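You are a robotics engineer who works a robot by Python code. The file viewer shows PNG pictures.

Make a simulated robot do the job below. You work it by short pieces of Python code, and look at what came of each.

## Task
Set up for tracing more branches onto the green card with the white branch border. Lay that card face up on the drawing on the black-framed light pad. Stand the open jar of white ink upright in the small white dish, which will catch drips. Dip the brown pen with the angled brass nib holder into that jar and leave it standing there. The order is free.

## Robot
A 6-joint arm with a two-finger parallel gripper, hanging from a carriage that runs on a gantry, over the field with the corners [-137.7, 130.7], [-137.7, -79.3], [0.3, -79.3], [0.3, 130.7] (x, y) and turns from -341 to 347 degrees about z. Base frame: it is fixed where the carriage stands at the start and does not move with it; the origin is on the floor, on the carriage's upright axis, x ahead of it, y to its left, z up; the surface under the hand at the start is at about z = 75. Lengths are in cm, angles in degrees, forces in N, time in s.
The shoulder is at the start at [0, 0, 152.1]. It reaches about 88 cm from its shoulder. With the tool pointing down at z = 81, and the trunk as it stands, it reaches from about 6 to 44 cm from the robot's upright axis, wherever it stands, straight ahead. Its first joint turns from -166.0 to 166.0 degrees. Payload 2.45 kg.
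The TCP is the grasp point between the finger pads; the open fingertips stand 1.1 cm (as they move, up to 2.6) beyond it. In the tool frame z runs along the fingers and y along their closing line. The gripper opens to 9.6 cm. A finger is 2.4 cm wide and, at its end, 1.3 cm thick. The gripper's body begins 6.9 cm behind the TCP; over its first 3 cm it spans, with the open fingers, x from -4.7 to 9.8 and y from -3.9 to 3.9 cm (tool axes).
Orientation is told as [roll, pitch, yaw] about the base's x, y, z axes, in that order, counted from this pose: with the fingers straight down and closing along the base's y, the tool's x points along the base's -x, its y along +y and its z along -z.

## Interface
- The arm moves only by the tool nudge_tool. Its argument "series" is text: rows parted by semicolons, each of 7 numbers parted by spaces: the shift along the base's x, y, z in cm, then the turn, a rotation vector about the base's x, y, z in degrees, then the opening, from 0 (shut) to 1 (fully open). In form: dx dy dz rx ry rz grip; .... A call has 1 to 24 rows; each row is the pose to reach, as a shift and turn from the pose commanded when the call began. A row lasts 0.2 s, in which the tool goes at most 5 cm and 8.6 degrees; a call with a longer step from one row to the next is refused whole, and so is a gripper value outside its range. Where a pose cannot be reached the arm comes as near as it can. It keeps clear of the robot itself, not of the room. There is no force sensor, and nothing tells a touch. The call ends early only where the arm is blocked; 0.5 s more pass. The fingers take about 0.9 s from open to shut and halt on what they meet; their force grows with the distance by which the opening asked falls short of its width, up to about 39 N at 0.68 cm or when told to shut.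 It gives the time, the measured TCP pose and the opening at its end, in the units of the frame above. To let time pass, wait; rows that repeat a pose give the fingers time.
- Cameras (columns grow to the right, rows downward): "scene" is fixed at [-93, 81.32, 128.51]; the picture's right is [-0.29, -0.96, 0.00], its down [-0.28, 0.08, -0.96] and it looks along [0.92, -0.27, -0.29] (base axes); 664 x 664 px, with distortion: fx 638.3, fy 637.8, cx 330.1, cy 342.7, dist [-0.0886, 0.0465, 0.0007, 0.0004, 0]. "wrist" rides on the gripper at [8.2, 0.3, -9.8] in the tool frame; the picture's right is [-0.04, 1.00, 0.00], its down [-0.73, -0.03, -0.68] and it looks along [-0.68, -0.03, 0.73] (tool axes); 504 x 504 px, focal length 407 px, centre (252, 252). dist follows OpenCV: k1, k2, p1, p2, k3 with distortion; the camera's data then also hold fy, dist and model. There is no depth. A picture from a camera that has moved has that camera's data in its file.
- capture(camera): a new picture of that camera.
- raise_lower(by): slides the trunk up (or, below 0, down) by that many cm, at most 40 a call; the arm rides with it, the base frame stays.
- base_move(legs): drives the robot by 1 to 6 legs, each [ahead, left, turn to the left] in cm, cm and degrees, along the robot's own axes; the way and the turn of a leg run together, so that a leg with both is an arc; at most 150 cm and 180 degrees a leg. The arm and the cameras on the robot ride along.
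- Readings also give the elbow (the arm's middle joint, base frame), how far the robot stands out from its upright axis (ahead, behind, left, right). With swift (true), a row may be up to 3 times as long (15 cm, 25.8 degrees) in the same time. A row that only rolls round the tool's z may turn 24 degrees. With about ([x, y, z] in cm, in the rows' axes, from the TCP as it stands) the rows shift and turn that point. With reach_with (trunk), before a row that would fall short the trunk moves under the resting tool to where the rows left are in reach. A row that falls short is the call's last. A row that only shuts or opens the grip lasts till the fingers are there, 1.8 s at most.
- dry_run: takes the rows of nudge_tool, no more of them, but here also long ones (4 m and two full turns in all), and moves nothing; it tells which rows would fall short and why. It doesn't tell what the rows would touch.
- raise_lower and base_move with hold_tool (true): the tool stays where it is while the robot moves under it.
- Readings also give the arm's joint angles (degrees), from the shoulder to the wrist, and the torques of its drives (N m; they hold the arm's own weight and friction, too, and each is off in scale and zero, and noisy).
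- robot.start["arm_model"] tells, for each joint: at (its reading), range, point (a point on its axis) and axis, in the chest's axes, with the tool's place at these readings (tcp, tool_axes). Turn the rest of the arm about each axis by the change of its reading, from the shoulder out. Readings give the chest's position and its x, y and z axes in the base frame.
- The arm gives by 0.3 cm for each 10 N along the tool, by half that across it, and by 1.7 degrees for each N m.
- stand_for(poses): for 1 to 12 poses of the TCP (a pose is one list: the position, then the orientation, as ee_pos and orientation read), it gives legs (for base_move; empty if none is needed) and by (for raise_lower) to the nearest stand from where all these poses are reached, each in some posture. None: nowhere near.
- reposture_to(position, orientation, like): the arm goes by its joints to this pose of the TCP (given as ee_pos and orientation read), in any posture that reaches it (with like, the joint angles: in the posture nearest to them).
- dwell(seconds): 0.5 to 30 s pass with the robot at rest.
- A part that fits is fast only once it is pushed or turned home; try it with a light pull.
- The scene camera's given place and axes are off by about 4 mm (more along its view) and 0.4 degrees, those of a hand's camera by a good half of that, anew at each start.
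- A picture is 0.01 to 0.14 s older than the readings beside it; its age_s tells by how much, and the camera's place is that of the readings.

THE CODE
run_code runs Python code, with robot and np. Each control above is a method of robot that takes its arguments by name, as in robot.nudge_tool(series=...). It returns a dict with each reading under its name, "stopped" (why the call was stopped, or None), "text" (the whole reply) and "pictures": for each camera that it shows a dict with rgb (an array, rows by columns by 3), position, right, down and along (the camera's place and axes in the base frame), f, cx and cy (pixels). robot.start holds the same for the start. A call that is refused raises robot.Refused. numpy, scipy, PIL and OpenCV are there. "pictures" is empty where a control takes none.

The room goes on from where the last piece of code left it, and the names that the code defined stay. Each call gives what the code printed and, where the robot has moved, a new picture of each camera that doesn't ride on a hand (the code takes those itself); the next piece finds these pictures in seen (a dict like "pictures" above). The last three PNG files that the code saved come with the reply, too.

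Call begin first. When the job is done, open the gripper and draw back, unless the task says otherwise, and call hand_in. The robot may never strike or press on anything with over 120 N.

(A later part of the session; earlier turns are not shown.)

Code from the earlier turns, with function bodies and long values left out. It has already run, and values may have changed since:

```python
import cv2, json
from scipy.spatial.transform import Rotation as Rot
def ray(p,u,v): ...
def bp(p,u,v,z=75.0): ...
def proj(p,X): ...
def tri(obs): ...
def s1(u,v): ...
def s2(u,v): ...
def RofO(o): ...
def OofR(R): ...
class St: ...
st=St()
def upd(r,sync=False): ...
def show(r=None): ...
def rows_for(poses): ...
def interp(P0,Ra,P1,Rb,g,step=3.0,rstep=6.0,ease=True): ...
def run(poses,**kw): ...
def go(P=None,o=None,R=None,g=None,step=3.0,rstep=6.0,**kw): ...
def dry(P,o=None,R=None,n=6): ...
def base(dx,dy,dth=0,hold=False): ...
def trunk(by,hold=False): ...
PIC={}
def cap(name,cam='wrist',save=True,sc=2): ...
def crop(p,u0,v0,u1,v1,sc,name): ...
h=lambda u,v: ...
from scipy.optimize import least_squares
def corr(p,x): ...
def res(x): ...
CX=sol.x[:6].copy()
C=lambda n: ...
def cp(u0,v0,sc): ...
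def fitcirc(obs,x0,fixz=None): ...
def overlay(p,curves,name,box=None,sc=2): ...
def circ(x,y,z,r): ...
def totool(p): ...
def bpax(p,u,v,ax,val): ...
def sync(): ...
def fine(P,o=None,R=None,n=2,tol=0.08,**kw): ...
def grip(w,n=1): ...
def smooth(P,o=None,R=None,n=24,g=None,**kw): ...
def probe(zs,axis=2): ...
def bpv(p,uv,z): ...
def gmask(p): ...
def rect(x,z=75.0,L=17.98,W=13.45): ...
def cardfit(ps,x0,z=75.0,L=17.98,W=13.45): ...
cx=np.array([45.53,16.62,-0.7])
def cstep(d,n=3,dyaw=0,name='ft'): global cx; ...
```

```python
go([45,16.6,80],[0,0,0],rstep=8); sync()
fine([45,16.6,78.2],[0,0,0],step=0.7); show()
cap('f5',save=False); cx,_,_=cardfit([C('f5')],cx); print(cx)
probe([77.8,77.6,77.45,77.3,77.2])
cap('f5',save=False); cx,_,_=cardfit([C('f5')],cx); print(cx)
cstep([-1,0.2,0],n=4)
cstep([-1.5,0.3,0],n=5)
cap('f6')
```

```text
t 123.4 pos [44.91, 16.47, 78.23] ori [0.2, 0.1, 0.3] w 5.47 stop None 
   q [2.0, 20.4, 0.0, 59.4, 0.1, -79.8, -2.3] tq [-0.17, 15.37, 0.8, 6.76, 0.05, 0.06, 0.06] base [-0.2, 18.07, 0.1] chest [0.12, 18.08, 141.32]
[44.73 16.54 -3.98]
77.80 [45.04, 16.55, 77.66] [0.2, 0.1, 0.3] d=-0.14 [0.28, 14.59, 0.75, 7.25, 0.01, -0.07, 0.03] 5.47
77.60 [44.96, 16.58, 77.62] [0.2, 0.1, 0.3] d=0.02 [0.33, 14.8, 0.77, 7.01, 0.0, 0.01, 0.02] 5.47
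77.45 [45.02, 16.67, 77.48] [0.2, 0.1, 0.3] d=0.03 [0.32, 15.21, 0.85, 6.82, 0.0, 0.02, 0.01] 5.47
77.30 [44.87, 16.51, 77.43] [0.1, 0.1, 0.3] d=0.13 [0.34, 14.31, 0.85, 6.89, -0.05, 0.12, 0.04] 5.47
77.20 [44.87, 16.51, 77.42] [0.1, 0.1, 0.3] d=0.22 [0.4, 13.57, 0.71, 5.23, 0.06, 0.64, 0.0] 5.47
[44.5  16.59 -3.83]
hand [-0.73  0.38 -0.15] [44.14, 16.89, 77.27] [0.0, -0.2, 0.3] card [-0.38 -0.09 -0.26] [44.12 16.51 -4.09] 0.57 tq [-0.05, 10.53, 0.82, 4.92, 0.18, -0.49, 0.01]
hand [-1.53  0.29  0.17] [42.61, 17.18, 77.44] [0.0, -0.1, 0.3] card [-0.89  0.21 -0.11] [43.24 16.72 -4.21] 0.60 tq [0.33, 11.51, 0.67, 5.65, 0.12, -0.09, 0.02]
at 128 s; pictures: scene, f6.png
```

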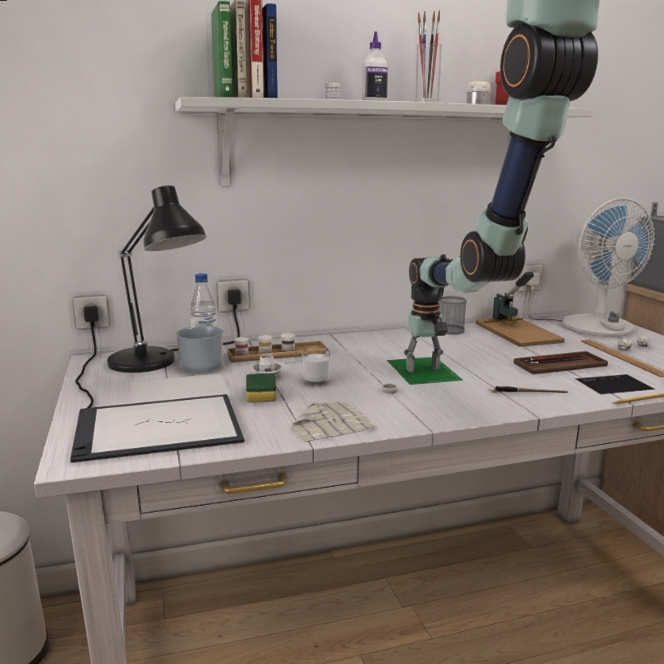

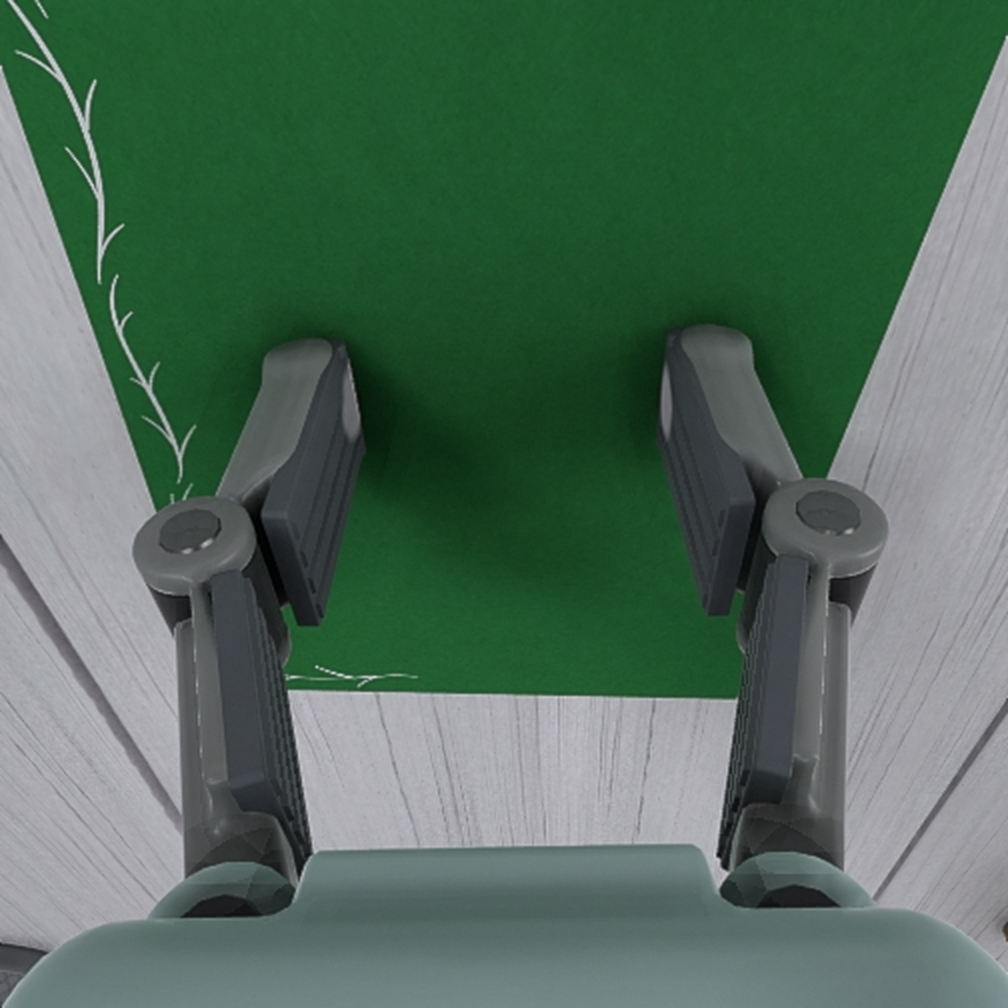

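```python
go(st.P+[0,0,2.5],step=1); sync()
print(dry([42,16.7,77.3],[0,20,0]))
go([42,16.7,79.5],[0,20,0]); sync()
fine([42,16.7,78.5],[0,20,0],step=0.7); show()
probe([78.1,77.9,77.75,77.6,77.45])
```

```text
every row is in reach
t 133.1 pos [41.83, 16.6, 78.57] ori [0.0, 20.0, -0.3] w 5.47 stop None 
   q [1.7, 32.9, 0.0, 36.4, -0.6, -89.4, -1.4] tq [0.19, 17.34, 0.76, 5.55, -0.01, -0.46, 0.03] base [-0.2, 18.07, 0.1] chest [0.12, 18.08, 141.32]
78.10 [41.92, 16.6, 78.16] [0.0, 20.0, -0.3] d=0.06 [0.35, 16.74, 0.79, 5.99, 0.0, -0.63, 0.03] 5.47
77.90 [42.0, 16.7, 77.85] [-0.1, 20.0, -0.2] d=-0.05 [0.29, 17.15, 0.72, 5.97, 0.01, -0.54, 0.03] 5.47
77.75 [41.86, 16.69, 77.91] [-0.1, 20.0, -0.2] d=0.16 [0.35, 17.59, 0.76, 5.62, -0.02, -0.54, 0.02] 5.41
77.60 [41.82, 16.65, 77.66] [-0.1, 20.0, -0.2] d=0.06 [0.39, 17.46, 0.74, 5.88, -0.01, -0.58, 0.02] 5.43
77.45 [41.85, 16.65, 77.63] [-0.1, 20.1, -0.1] d=0.18 [0.46, 16.57, 0.76, 5.21, 0.01, 0.61, 0.03] 5.43
at 136 s; pictures: scene
```

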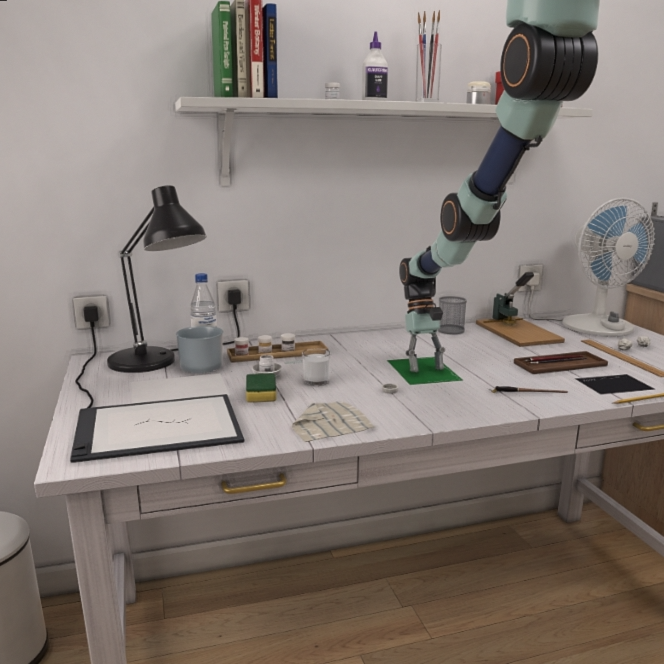

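```python
cap('f5',save=False); cx,_,_=cardfit([C('f5')],cx); print(cx)
cstep([-1,0.2,-0.1],n=4)
cstep([-2,0.4,0],n=5)
cap('f7')
```

```text
[43.05 16.67 -4.03]
hand [-0.62  0.24  0.09] [41.23, 16.89, 77.72] [0.0, 19.6, -0.2] card [-0.36  0.1   0.21] [42.68 16.78 -3.82] 0.51 tq [-0.09, 11.94, 0.71, 2.64, 0.04, -0.62, 0.04]
hand [-1.78  0.29 -0.03] [39.45, 17.18, 77.69] [0.1, 19.6, -0.1] card [-0.83  0.28  0.48] [41.85 17.06 -3.34] 0.51 tq [0.26, 10.28, 0.87, 3.12, 0.17, -0.69, 0.02]
at 138 s; pictures: scene, f7.png
```

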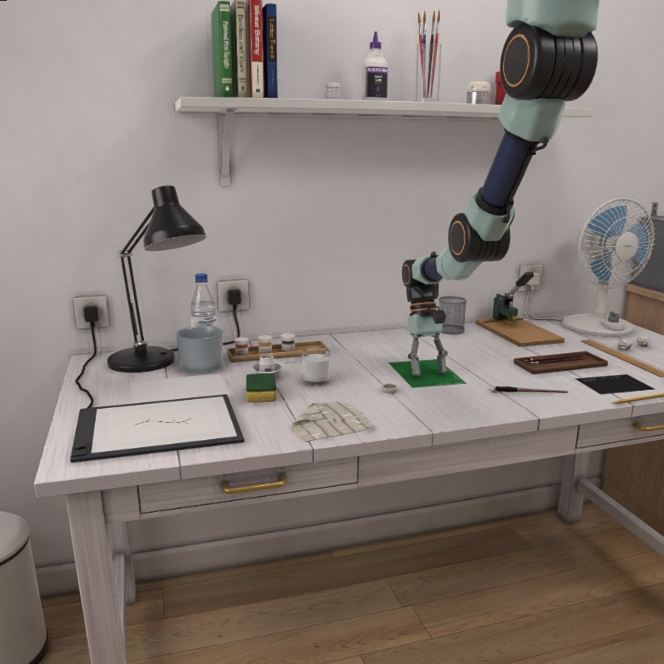

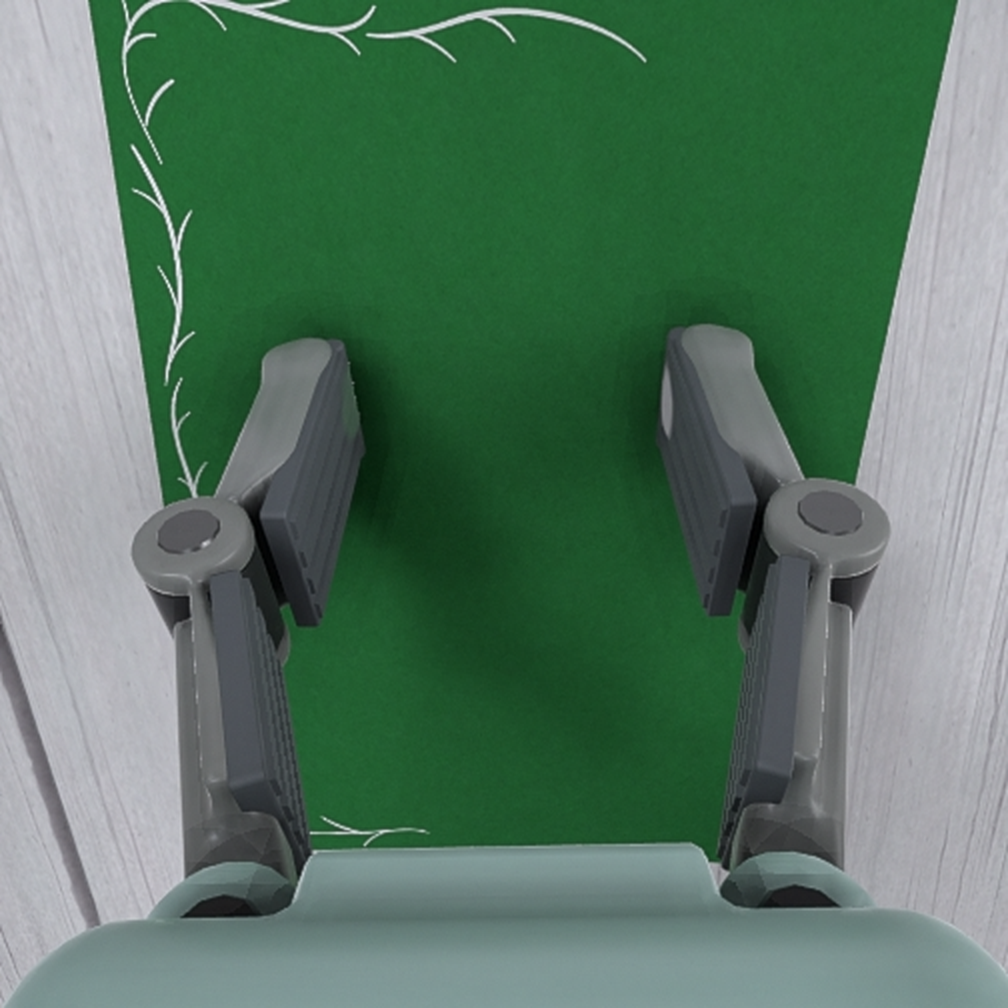

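```python
def lookcard(name,guess,z=75.0,save=True):
    cap(name,save=save); c,fr,n=cardfit([C(name)],guess,z=z); print('card',c,'%.2f'%fr,n); return c
def press(xy,yaw,zc=77.2):
    go([xy[0],xy[1],79.5],[0,0,yaw],rstep=8); sync()
    fine([xy[0],xy[1],78.1],[0,0,yaw],step=0.7,n=1)
    go([xy[0],xy[1],77.6],step=0.5); r=go([xy[0],xy[1],zc],step=0.2)
    print('press',r['ee_pos'],r['joint torques'])
def lift(dz=2.5):
    go(st.P+[0,0,dz],step=1); sync()
lift()
press([cx[0]+3.8,cx[1]],0)
cx,_,_=cardfit([corr(cap('ft',save=False),CX)],cx); print(cx)
cstep([-7,1.2,0],n=12)
cstep([-7,1.2,0],n=12)
cap('f8')
```

```text
press [45.49, 17.06, 77.42] [0.42, 12.97, 0.72, 4.83, 0.06, 0.8, 0.01]
[41.01 17.05 -4.36]
hand [-6.52  1.19 -0.04] [38.97, 18.25, 77.38] [0.0, -0.4, -0.2] card [-4.75  0.45  3.88] [36.26 17.5  -0.48] 0.70 tq [-0.14, 6.35, 0.82, 3.83, -0.02, -0.7, 0.02]
hand [-7.04  1.14 -0.06] [31.93, 19.39, 77.32] [-0.1, -0.3, -0.1] card [-5.28  0.5   3.32] [30.97 18.01  2.84] 0.75 tq [-0.15, 2.58, 0.71, 3.52, 0.02, -0.8, 0.03]
at 149 s; pictures: scene, f8.png
```

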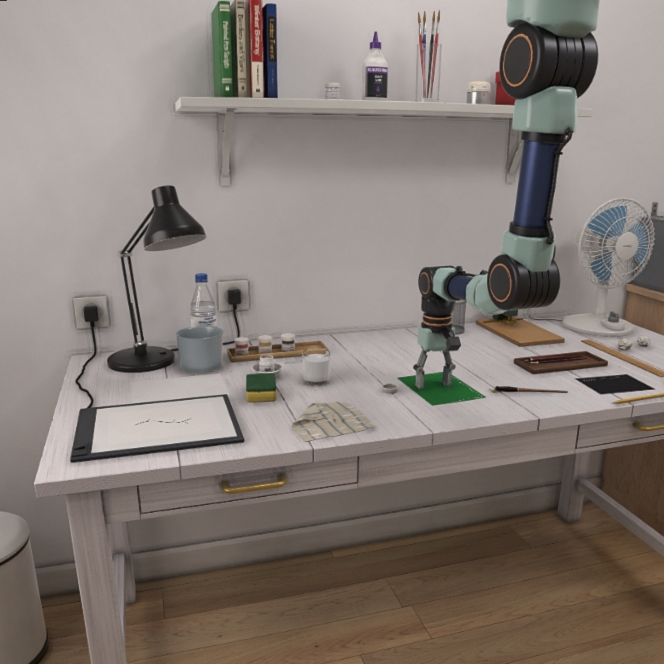

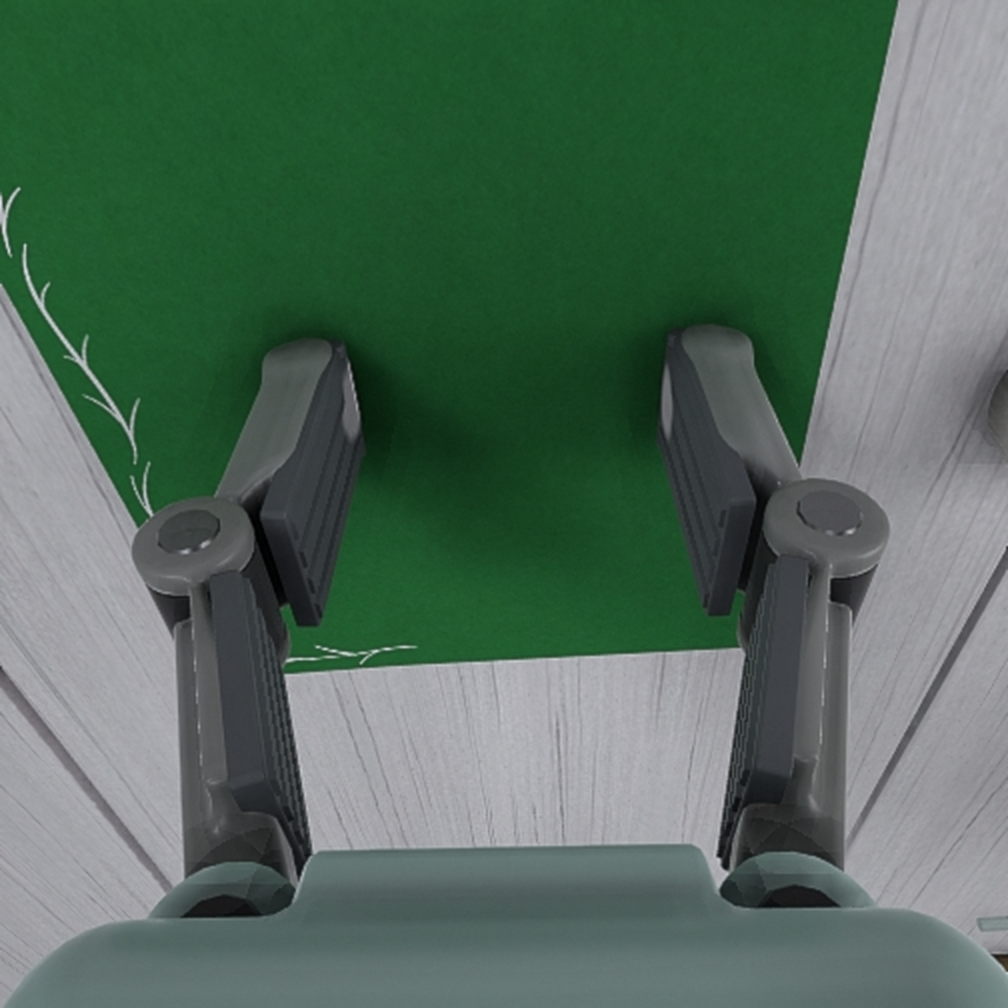

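```python
lift()
press([cx[0]+2.0,cx[1]-0.1],0)
cstep([-7,1.2,0],n=12)
cstep([-6,3.0,0],n=12)
lift(8); go(st.P+[-6,0,3]); cx=lookcard('f9',cx)
```

```text
press [33.11, 17.89, 77.41] [0.49, 7.6, 0.82, 5.28, 0.01, 0.49, 0.01]
hand [-6.9   1.16  0.  ] [26.21, 19.05, 77.41] [0.0, 0.0, -0.1] card [-4.86  0.9   0.5 ] [26.11 18.91  3.33] 0.65 tq [0.4, 2.53, 0.78, 5.48, 0.13, -0.23, 0.02]
hand [-6.    3.14  0.12] [20.21, 22.19, 77.53] [0.0, 0.0, -0.1] card [-3.75  1.72  1.87] [22.37 20.63  5.2 ] 0.40 tq [0.01, 0.32, 0.72, 5.49, 0.13, -0.19, 0.03]
card [22.26 20.59  5.  ] 0.74 836
at 163 s; pictures: scene, f9.png
```

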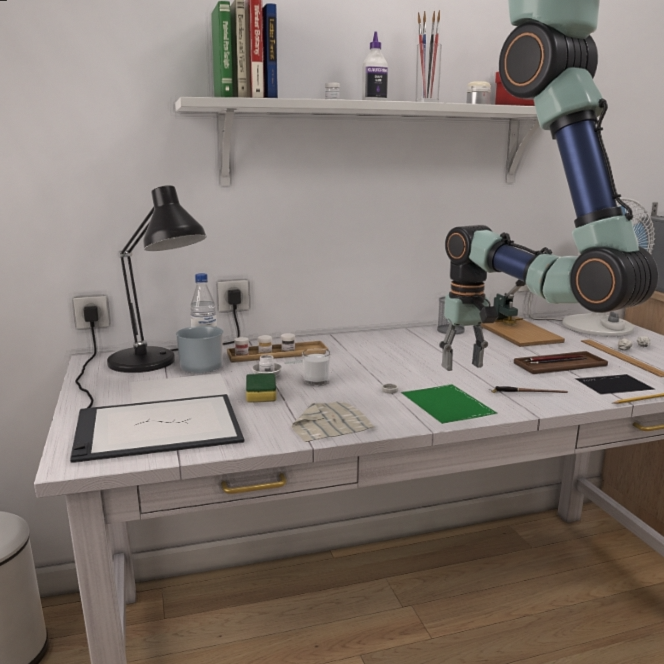

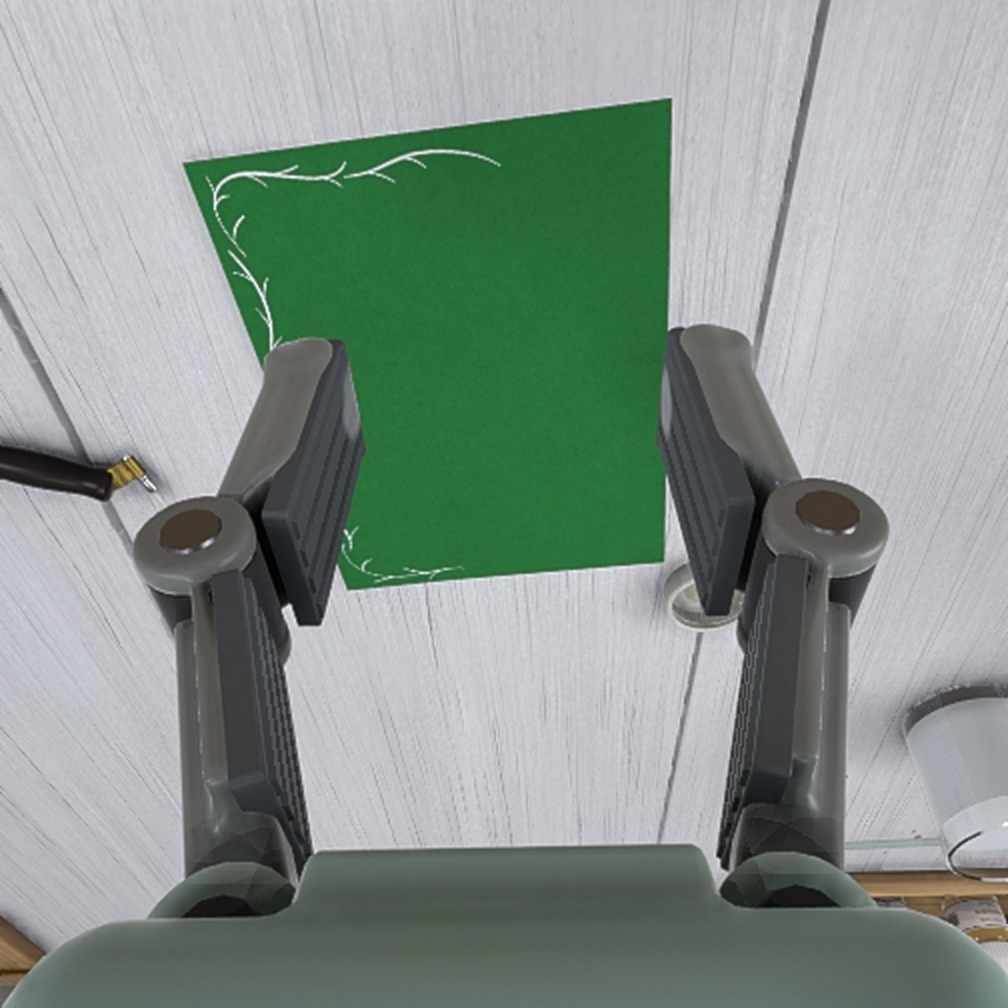

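```python
base(-14,2,hold=True); show()
press([cx[0]+0.7,cx[1]],0)
cstep([-6,0.3,0],n=12)
lift()
press([cx[0],cx[1]],-60)
cstep([0,0,0],n=12,dyaw=40)
cstep([0,0,0],n=12,dyaw=40)
cap('f10')
```

```text
t 166.3 pos [14.1, 22.16, 88.45] ori [0.0, -0.1, -0.1] w 5.44 stop None 
   q [-4.2, -9.3, 0.0, 115.1, 0.0, -105.7, 4.3] tq [0.32, 5.03, 0.75, 7.38, 0.01, -0.04, 0.05] base [-14.15, 20.11, -0.3] chest [-13.97, 20.07, 141.24]
press [22.99, 20.62, 77.47] [0.27, 8.53, 0.75, 5.34, -0.03, 0.52, 0.04]
hand [-5.69  0.32 -0.08] [17.3, 20.94, 77.39] [0.0, -0.2, -0.1] card [-4.76  0.13  0.69] [17.5  20.72  5.69] 0.50 tq [-0.22, 2.95, 0.77, 3.47, 0.01, -0.6, 0.03]
press [17.63, 20.94, 77.4] [-0.04, 6.13, 0.69, 4.59, -0.09, 0.57, 0.07]
hand [-0.09 -0.19 -0.15] [17.54, 20.75, 77.25] [0.1, -0.2, -20.7] card [ 0.88  0.04 19.84] [18.38 20.77 25.53] 0.43 tq [0.64, 4.22, 0.74, 4.45, 0.08, 0.3, -0.09]
hand [ 0.03 -0.02 -0.02] [17.57, 20.73, 77.23] [0.4, -0.2, 19.3] card [-0.77 -0.18 18.01] [17.62 20.59 43.53] 0.56 tq [0.7, 4.62, 0.69, 3.96, -0.21, -0.07, -0.07]
at 185 s; pictures: scene, f10.png
```

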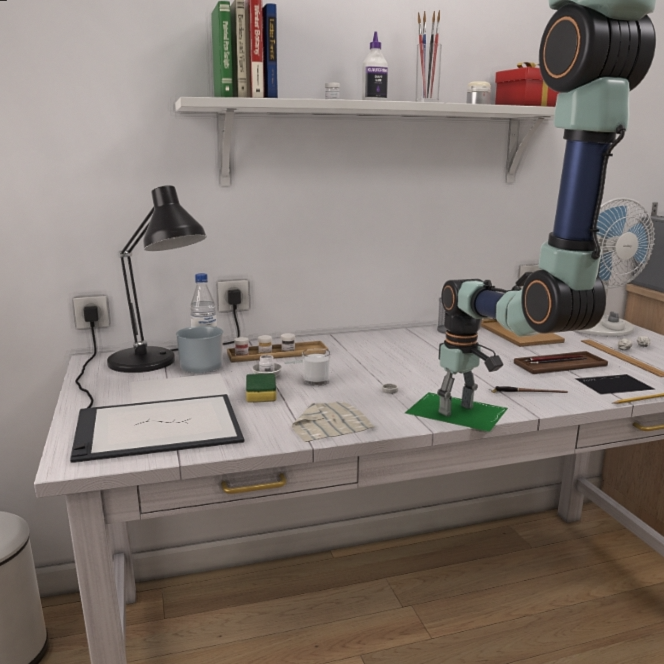

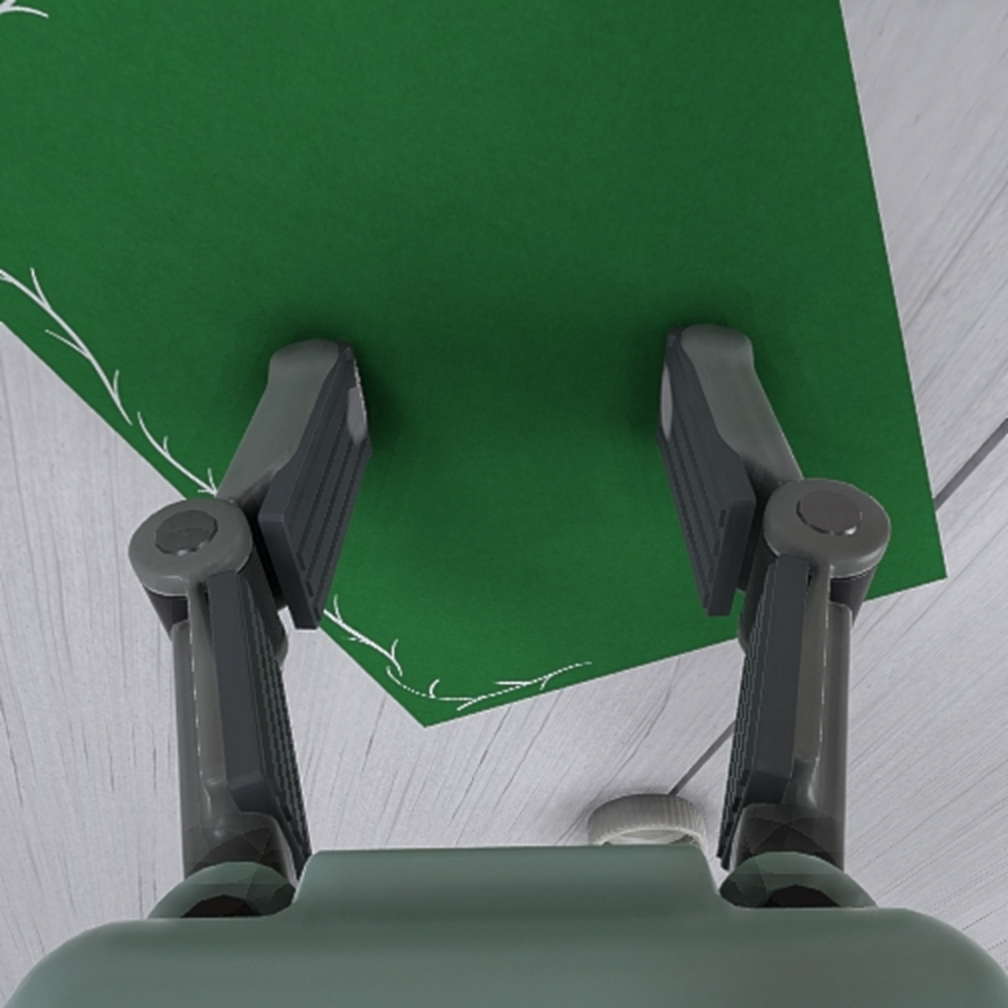

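```python
lift()
press([cx[0],cx[1]],-60)
cstep([0,0,0],n=12,dyaw=45)
cstep([0,0,0],n=10,dyaw=30)
if cx[2]<86: cstep([0,0,0],n=8,dyaw=min(35,(90-cx[2])*1.9))
lift(6); go([9,21,90],[0,10,0]); show(); cx=lookcard('f11',cx)
```

```text
press [17.61, 20.53, 77.38] [0.21, 6.35, 0.86, 4.92, 0.05, 0.46, 0.04]
hand [-0.1  -0.03  0.02] [17.51, 20.5, 77.4] [0.0, -0.1, -15.1] card [ 0.4  -0.13 25.45] [18.01 20.46 68.98] 0.40 tq [-0.24, 5.31, 0.78, 4.8, 0.06, 0.03, -0.04]
hand [0.04 0.02 0.  ] [17.55, 20.52, 77.4] [0.1, 0.0, 14.7] card [ 0.05  0.25 17.49] [18.06 20.71 86.47] 0.63 tq [-0.03, 5.98, 0.85, 4.8, -0.03, 0.06, -0.06]
!! None 1.347738847106513 t: 201.1
ee_pos: [9.88, 21.04, 88.98]
orientation: [0.2, 8.5, 2.1]
grip_width: 5.44
joint angles: [-2.0, -10.9, 0.0, 117.4, 0.2, -114.9, 0.2]
joint torques: [0.73, 4.66, 0.69, 7.06, 0.1, -0.27, 0.04]
elbow: [-17.14, 19.99, 105.74]
out of reach, approached as far as the arm can: row 5 (row 5: joint 5 at its end (1 is at the shoulder); short by 0.4 cm and 1.0 degrees)
joints allow a turn about the tool's z of: [170.0, -170.0]
trunk travel left (down, up): [-36.7, 23.5]
robot x, y, heading: [-14.15, 20.11, -0.3]
stands out: [32.4, 9.4, 13.0, 9.4]
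chest position: [-13.98, 20.07, 141.24]
chest axes
t 201.1 pos [9.88, 21.04, 88.98] ori [0.2, 8.5, 2.1] w 5.44 stop None 
   q [-2.0, -10.9, 0.0, 117.4, 0.2, -114.9, 0.2] tq [0.73, 4.66, 0.69, 7.06, 0.1, -0.27, 0.04] base [-14.15, 20.11, -0.3] chest [-13.98, 20.07, 141.24]
card [17.92 20.72 86.54] 0.86 698
at 201 s; pictures: scene, f11.png
```

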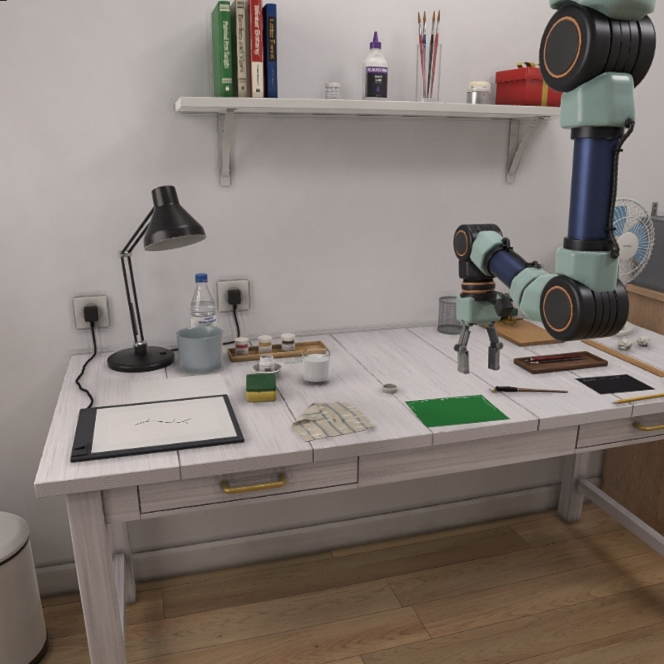

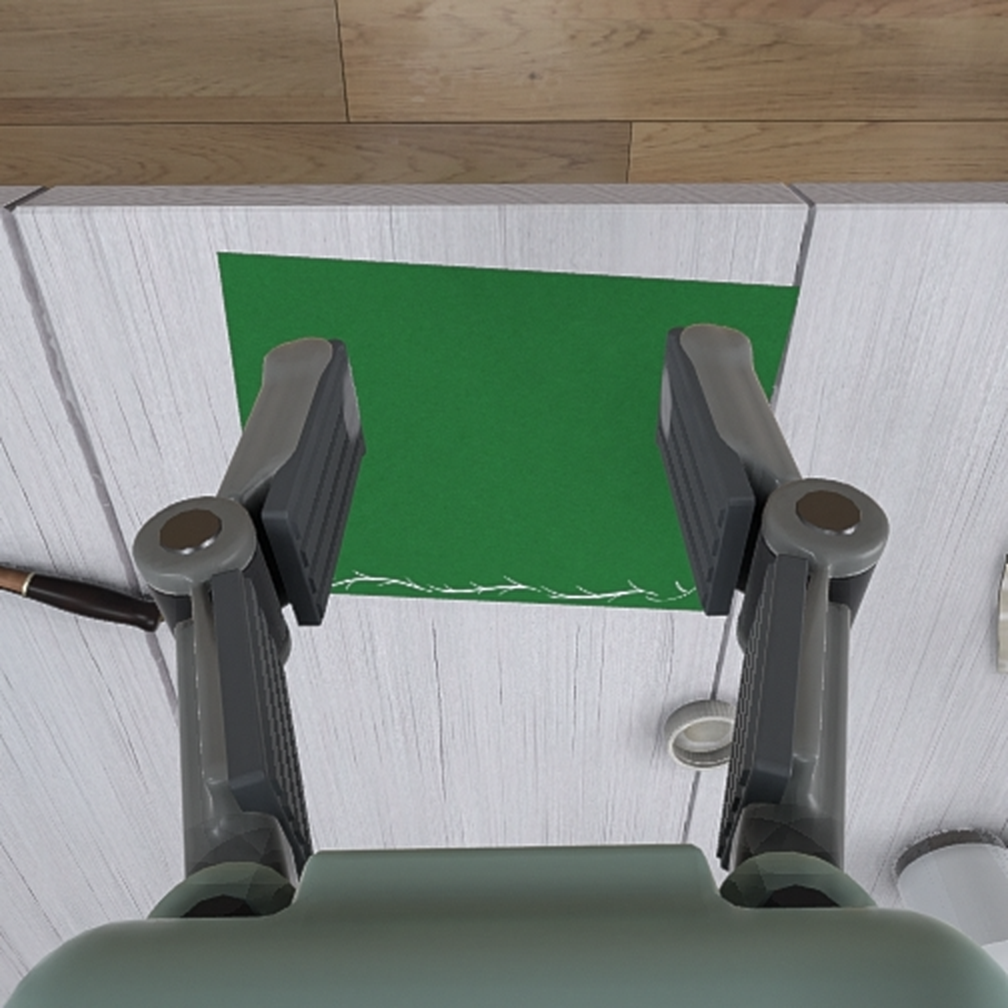

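```python
F=C('f11'); print([bp(F,*h(*uv),75) for uv in [(20,207),(500,206),(1000,207)]])
go([16,20.7,84],[0,0,0]); sync()
press([cx[0]+2.6,cx[1]],-4)
cstep([-4,0,0],n=10,dyaw=4)
print(st.P)
```

```text
[array([ 9.33,  6.51, 75.  ]), array([ 9.3 , 20.79, 75.  ]), array([ 9.33, 35.6 , 75.  ])]
!! None 1.392838827718413 t: 202.7
ee_pos: [16.9, 20.78, 82.94]
orientation: [-0.4, -1.1, 2.0]
grip_width: 5.44
joint angles: [-1.3, -6.2, 0.0, 102.1, -0.3, -94.8, -0.6]
joint torques: [0.08, 6.33, 0.73, 7.6, -0.03, 0.11, 0.04]
elbow: [-14.27, 20.04, 105.56]
joints allow a turn about the tool's z of: [170.0, -170.0]
trunk travel left (down, up): [-36.7, 23.5]
robot x, y, heading: [-14.15, 20.11, -0.3]
stands out: [35.4, 9.4, 13.0, 9.4]
chest position: [-13.99, 20.07, 141.24]
chest axes: [[1.0, 0.0009, 0.0], [-0.0009, 1.0, 0.0], [0.0, 0.0, 1.0]]
press [20.5, 20.74, 77.37] [0.65, 7.61, 0.73, 4.56, -0.06, 0.7, 0.02]
hand [-3.85 -0.05  0.04] [16.65, 20.69, 77.41] [0.0, -0.5, 0.0] card [-2.19  0.4   3.28] [15.73 21.13 89.81] 0.33 tq [0.94, 3.78, 0.76, 4.75, 0.05, -0.3, 0.04]
[16.52 20.72 77.2 ]
at 209 s; pictures: scene
```

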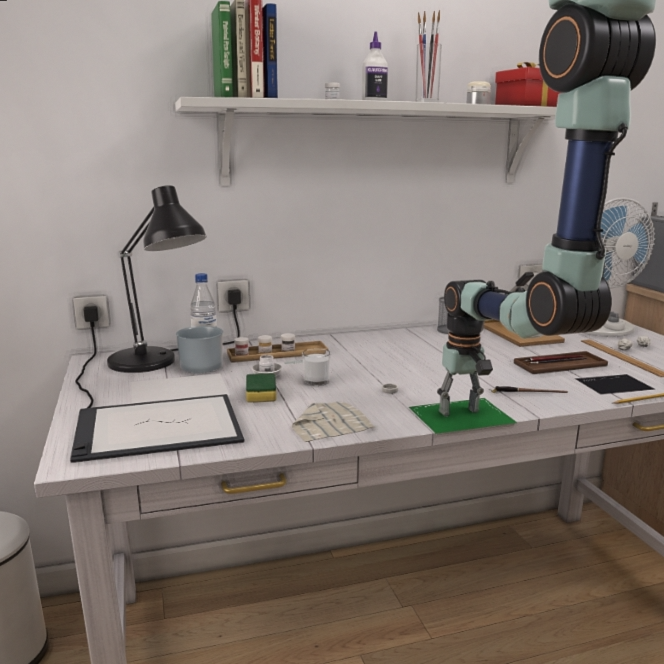

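```python
def run(poses,**kw):
    for i in range(0,len(poses),24):
        ch=poses[i:i+24]
        r=robot.nudge_tool(series=rows_for(ch),**kw)
        st.P=np.array(ch[-1][0],float); st.R=ch[-1][1]; st.g=ch[-1][2]
        upd(r)
        err=np.linalg.norm(np.array(r['ee_pos'])-st.P)
        if r['stopped'] or err>1.0 or 'out of reach' in r['text']:
            print('!!',r['stopped'],err,r['text'][:500]); upd(r,True)
            raise RuntimeError('move fell short')
    return r
cstep([-2.5,0,0],n=8)
d=min(2.6,(cx[0]-12.3)/0.75); cstep([-d,0,0],n=8)
lift(4); go([9,21,86],[0,0,0]); show(); cx=lookcard('f12',cx)
```

```text
hand [-2.39  0.09  0.01] [14.26, 20.78, 77.42] [0.0, -0.4, 0.0] card [-1.72 -0.42 -0.04] [14.01 20.71 89.77] 0.42 tq [0.68, 2.42, 0.7, 4.44, 0.22, -0.33, 0.02]
hand [-2.34 -0.18 -0.1 ] [11.92, 20.6, 77.32] [0.1, -0.5, 0.0] card [-1.85  0.07 -0.72] [12.16 20.78 89.05] 0.47 tq [0.44, -1.05, 0.8, 2.92, -0.15, -0.99, 0.03]
t 215.1 pos [9.1, 21.27, 85.82] ori [-0.3, 0.1, -0.1] w 5.41 stop None 
   q [-3.1, -18.1, 0.0, 117.7, -0.3, -99.8, 3.2] tq [0.85, 2.95, 0.75, 7.16, 0.09, -0.12, -0.01] base [-14.15, 20.11, -0.3] chest [-13.97, 20.11, 141.27]
card [12.25 20.71 89.09] 0.56 712
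at 215 s; pictures: scene, f12.png
```

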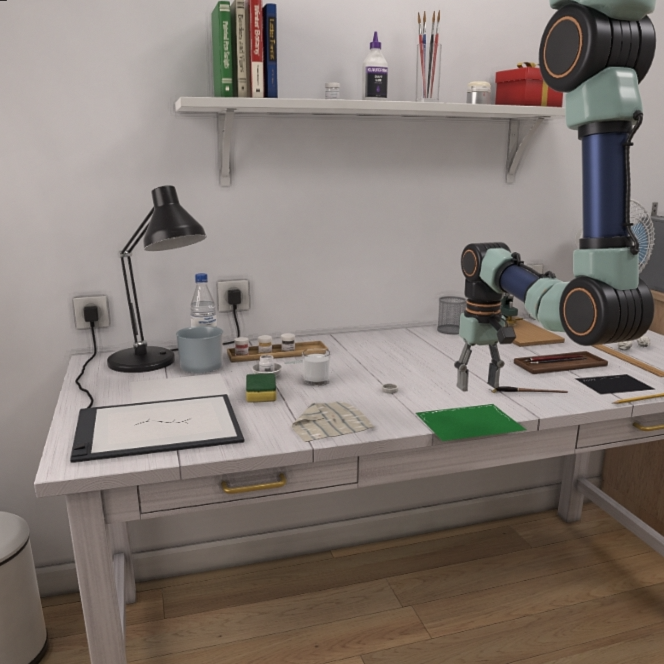

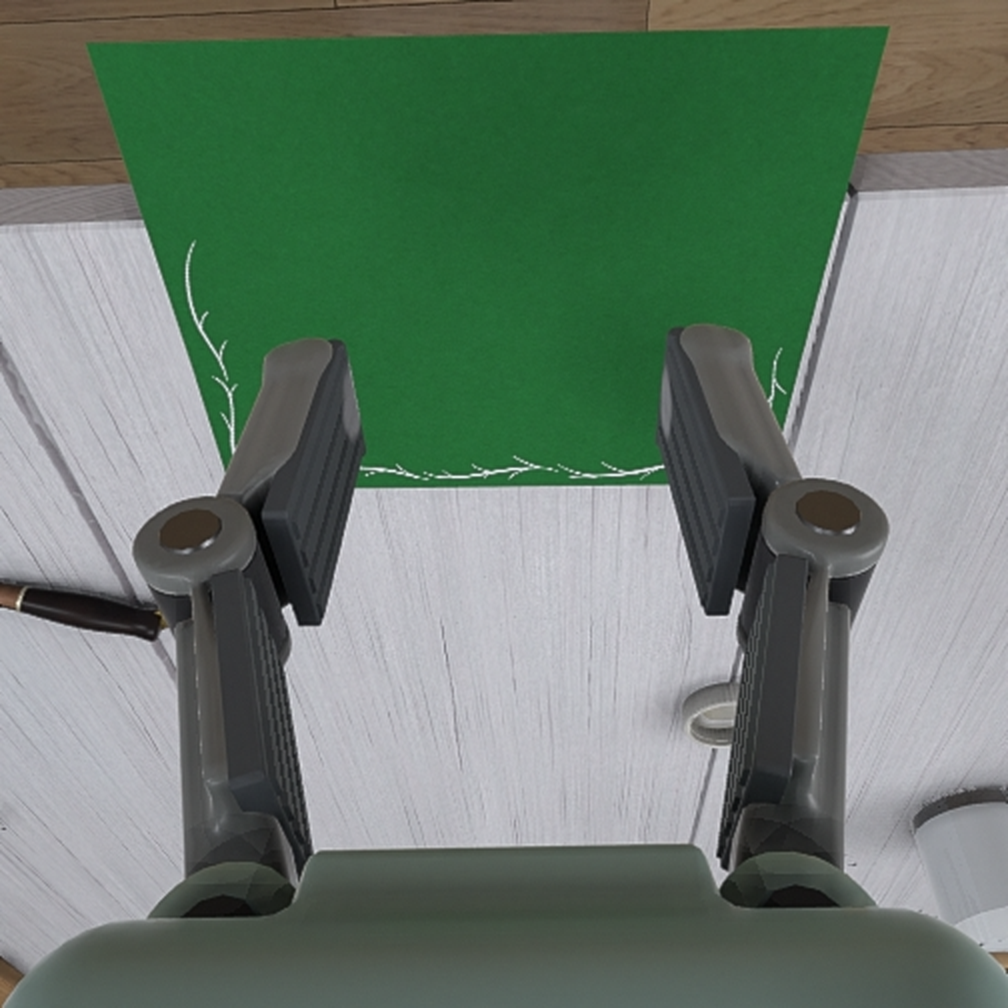

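```python
AM=robot.start['arm_model']; AT=np.array(AM['at']); RG=np.array(AM['range']); ACT=[0,1,3,4,5,6]
def fk(q,chest,full=False):
    R=np.eye(3); t=np.zeros(3); pts=[]
    for i in range(7):
        p=np.array(AM['point'][i]); pts.append(R@p+t+chest)
        if i==2: continue
        a=np.array(AM['axis'][i]); a=a/np.linalg.norm(a)
        Ri=Rot.from_rotvec(a*(q[i]-AT[i]),degrees=True).as_matrix()
        t=t+R@(p-Ri@p); R=R@Ri
    P=R@np.array(AM['tcp'])+t+chest; Rt=R@np.array(AM['tool_axes']).T
    return (P,Rt,np.array(pts)) if full else (P,Rt)
def ik(P,R,chest,q0):
    def full(x):
        q=np.zeros(7); q[ACT]=x; return q
    def res(x):
        p,r=fk(full(x),chest); return np.r_[p-P,Rot.from_matrix(r@R.T).as_rotvec(degrees=True)*0.4]
    x0=np.clip(np.array(q0,float)[ACT],RG[ACT,0]+.1,RG[ACT,1]-.1)
    s=least_squares(res,x0,bounds=(RG[ACT,0],RG[ACT,1])); return full(s.x),np.linalg.norm(s.fun)
print(fk(st.r['joint angles'],np.array(st.r['chest position']))[0],st.r['ee_pos'])
def RH(phi,yaw=0): return Rot.from_euler('z',yaw,degrees=True).as_matrix()@Rot.from_euler('y',-90+phi,degrees=True).as_matrix()@RofO([0,0,90])
print(RH(0),OofR(RH(0)))
for bx,zs in [(-40,134),(-45,130),(-50,128),(-35,135),(-45,125),(-55,120)]:
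    ch=np.array([bx,20.7,zs])
    print(bx,zs,[ (ik(np.array(P),RH(ph),ch,[0,0,0,50,0,30,-90])[0][[1,3,5,6]],round(ik(np.array(P),RH(ph),ch,[0,0,0,50,0,30,-90])[1],2)) for P,ph in [([0,20.7,75.1],0),([6.2,20.7,75.1],0),([6.2,20.7,80],0)]])
for bx,zs in [(-10,144),(-5,146),(-15,142),(-20,140),(-25,138)]:
    ch=np.array([bx,20.7,zs])
    print(bx,zs,[ (ik(np.array(P),RH(ph),ch,[0,0,0,50,0,30,-90])[0][[1,3,5,6]],round(ik(np.array(P),RH(ph),ch,[0,0,0,50,0,30,-90])[1],2)) for P,ph in [([21,20.7,78.5],13),([21,20.7,79.5],32),([15,20.7,79.5],32)]])
```

```text
[ 8.97 21.24 85.81] [9.1, 21.27, 85.82]
[[-0. -0.  1.]
 [-1.  0.  0.]
 [-0. -1. -0.]] [-90.   0.  90.]
-40 134 [(array([ -9.02,  56.11,  42.91, -89.99]), np.float64(0.0)), (array([  1.44,  44.97,  43.6 , -90.  ]), np.float64(0.0)), (array([ -6.56,  66.42,  30.15, -89.99]), np.float64(0.0))]
-45 130 [(array([ -7.35,  65.05,  32.31, -89.99]), np.float64(0.0)), (array([  3.26,  53.37,  33.38, -89.99]), np.float64(0.0)), (array([ -2.57,  71.19,  21.38, -89.99]), np.float64(0.0))]
-50 128 [(array([ -1.6 ,  63.78,  27.83, -89.99]), np.float64(0.0)), (array([ 10.07,  49.16,  30.78, -89.99]), np.float64(0.0)), (array([  4.33,  67.43,  18.25, -89.99]), np.float64(0.0))]
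-35 135 [(array([-14.37,  57.42,  46.96, -89.99]), np.float64(0.0)), (array([ -5.19,  49.45,  45.75, -89.99]), np.float64(0.0)), (array([-13.  ,  69.82,  33.19, -89.99]), np.float64(0.0))]
-45 125 [(array([-12.5 ,  80.96,  21.55, -89.99]), np.float64(0.0)), (array([ -2.66,  71.5 ,  21.16, -89.99]), np.float64(0.0)), (array([ -6.03,  84.96,  11.08, -89.99]), np.float64(0.0))]
-55 120 [(array([  0.14,  78.6 ,  11.27, -89.99]), np.float64(0.0)), (array([ 11.14,  64.9 ,  13.97, -89.99]), np.float64(0.0)), (array([  8.65,  77.74,   3.62, -89.97]), np.float64(0.0))]
-10 144 [(array([-17.67,  57.51,  37.17, -89.99]), np.float64(0.0)), (array([-25.05,  83.19,  -0.12, -91.74]), np.float64(0.0)), (array([-32.72,  86.24,   4.49, -89.89]), np.float64(0.0))]
-5 146 [(array([-19.25,  50.45,  45.81, -89.99]), np.float64(0.0)), (array([-29.1 ,  79.86,   7.25, -89.94]), np.float64(0.0)), (array([-35.98,  81.3 ,  12.69, -89.83]), np.float64(0.0))]
-15 142 [(array([-14.62,  61.79,  29.84, -89.99]), np.float64(0.0)), (array([-20.09,  84.85,  -6.75, -90.03]), np.float64(0.0)), (array([-28.42,  89.51,  -3.07, -90.09]), np.float64(0.0))]
-20 140 [(array([-10.45,  63.88,  23.58, -89.99]), np.float64(0.0)), (array([-14.36,  84.91, -12.54, -90.01]), np.float64(0.0)), (array([-23.22,  91.17,  -9.95, -90.02]), np.float64(0.0))]
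-25 138 [(array([ -5.33,  63.98,  18.36, -89.99]), np.float64(0.0)), (array([ -7.96,  83.35, -17.38, -90.01]), np.float64(0.0)), (array([-17.25,  91.28, -16.02, -90.01]), np.float64(0.0))]
at 215 s; pictures: none, as the robot has not moved
```

```python
go([12,20.7,89],[0,0,0])
base(-28.8,0.45,0.3); show()
go([-12,20.7,88],[0,0,90],rstep=8,g=3.2/9.6); show()
print(dry([-3,20.7,82],R=RH(0),n=12))
go([-3,20.7,82],R=RH(0),rstep=6); show()
trunk(132-st.r['chest position'][2],hold=True); show()
```

```text
t 218.2 pos [-16.55, 21.29, 88.98] ori [-0.3, 0.3, 0.5] w 5.44 stop None 
   q [-1.7, -12.4, 0.0, 119.0, -0.3, -106.9, 1.8] tq [0.32, 4.7, 0.76, 7.14, 0.01, -0.03, 0.02] base [-42.47, 20.75, 0.5] chest [-42.57, 20.44, 141.21]
t 221.4 pos [-12.11, 20.78, 88.11] ori [0.1, 0.0, 90.0] w 3.22 stop None 
   q [-0.1, -5.5, 0.0, 110.7, 0.0, -105.2, -89.3] tq [-0.15, 7.31, 0.76, 7.07, -0.07, 0.08, 0.05] base [-42.52, 20.75, 0.5] chest [-42.62, 20.44, 141.21]
every row is in reach
t 225.4 pos [-3.04, 20.67, 81.96] ori [-90.0, -0.1, 89.9] w 3.22 stop None 
   q [-0.7, -9.0, 0.0, 55.2, 1.8, 43.9, -91.2] tq [0.81, 4.55, 0.78, 6.18, -0.12, 1.53, -0.01] base [-42.52, 20.75, 0.5] chest [-42.57, 20.42, 141.28]
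t 227.4 pos [-2.99, 20.68, 81.92] ori [-89.9, 0.0, 89.9] w 3.22 stop None 
   q [-0.6, -20.5, 0.0, 86.9, 3.1, 23.4, -92.7] tq [0.44, 3.08, 0.76, 7.58, -0.14, 1.6, 0.03] base [-42.52, 20.75, 0.5] chest [-42.65, 20.4, 132.06]
at 227 s; pictures: scene
```

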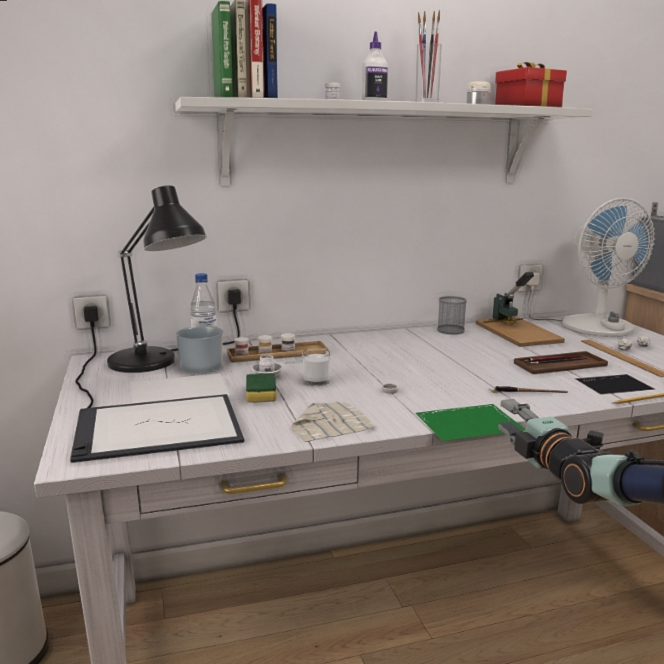

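```python
sync(); fine([-0.2,20.7,75.15],R=RH(0),step=1.5); show(); cap('g1')
overlay(C('g1'),[rect(cx),[[9.3,5,75],[9.3,60,75]]],'g1o')
```

```text
t 230.4 pos [-0.25, 20.62, 75.21] ori [-90.1, 0.0, 90.2] w 3.22 stop None 
   q [0.0, -8.5, 0.0, 61.1, 0.6, 37.6, -90.5] tq [0.09, 5.28, 0.68, 6.62, -0.01, 1.64, 0.02] base [-42.52, 20.75, 0.5] chest [-42.66, 20.4, 132.07]
at 230 s; pictures: scene, g1.png, g1o.png
```

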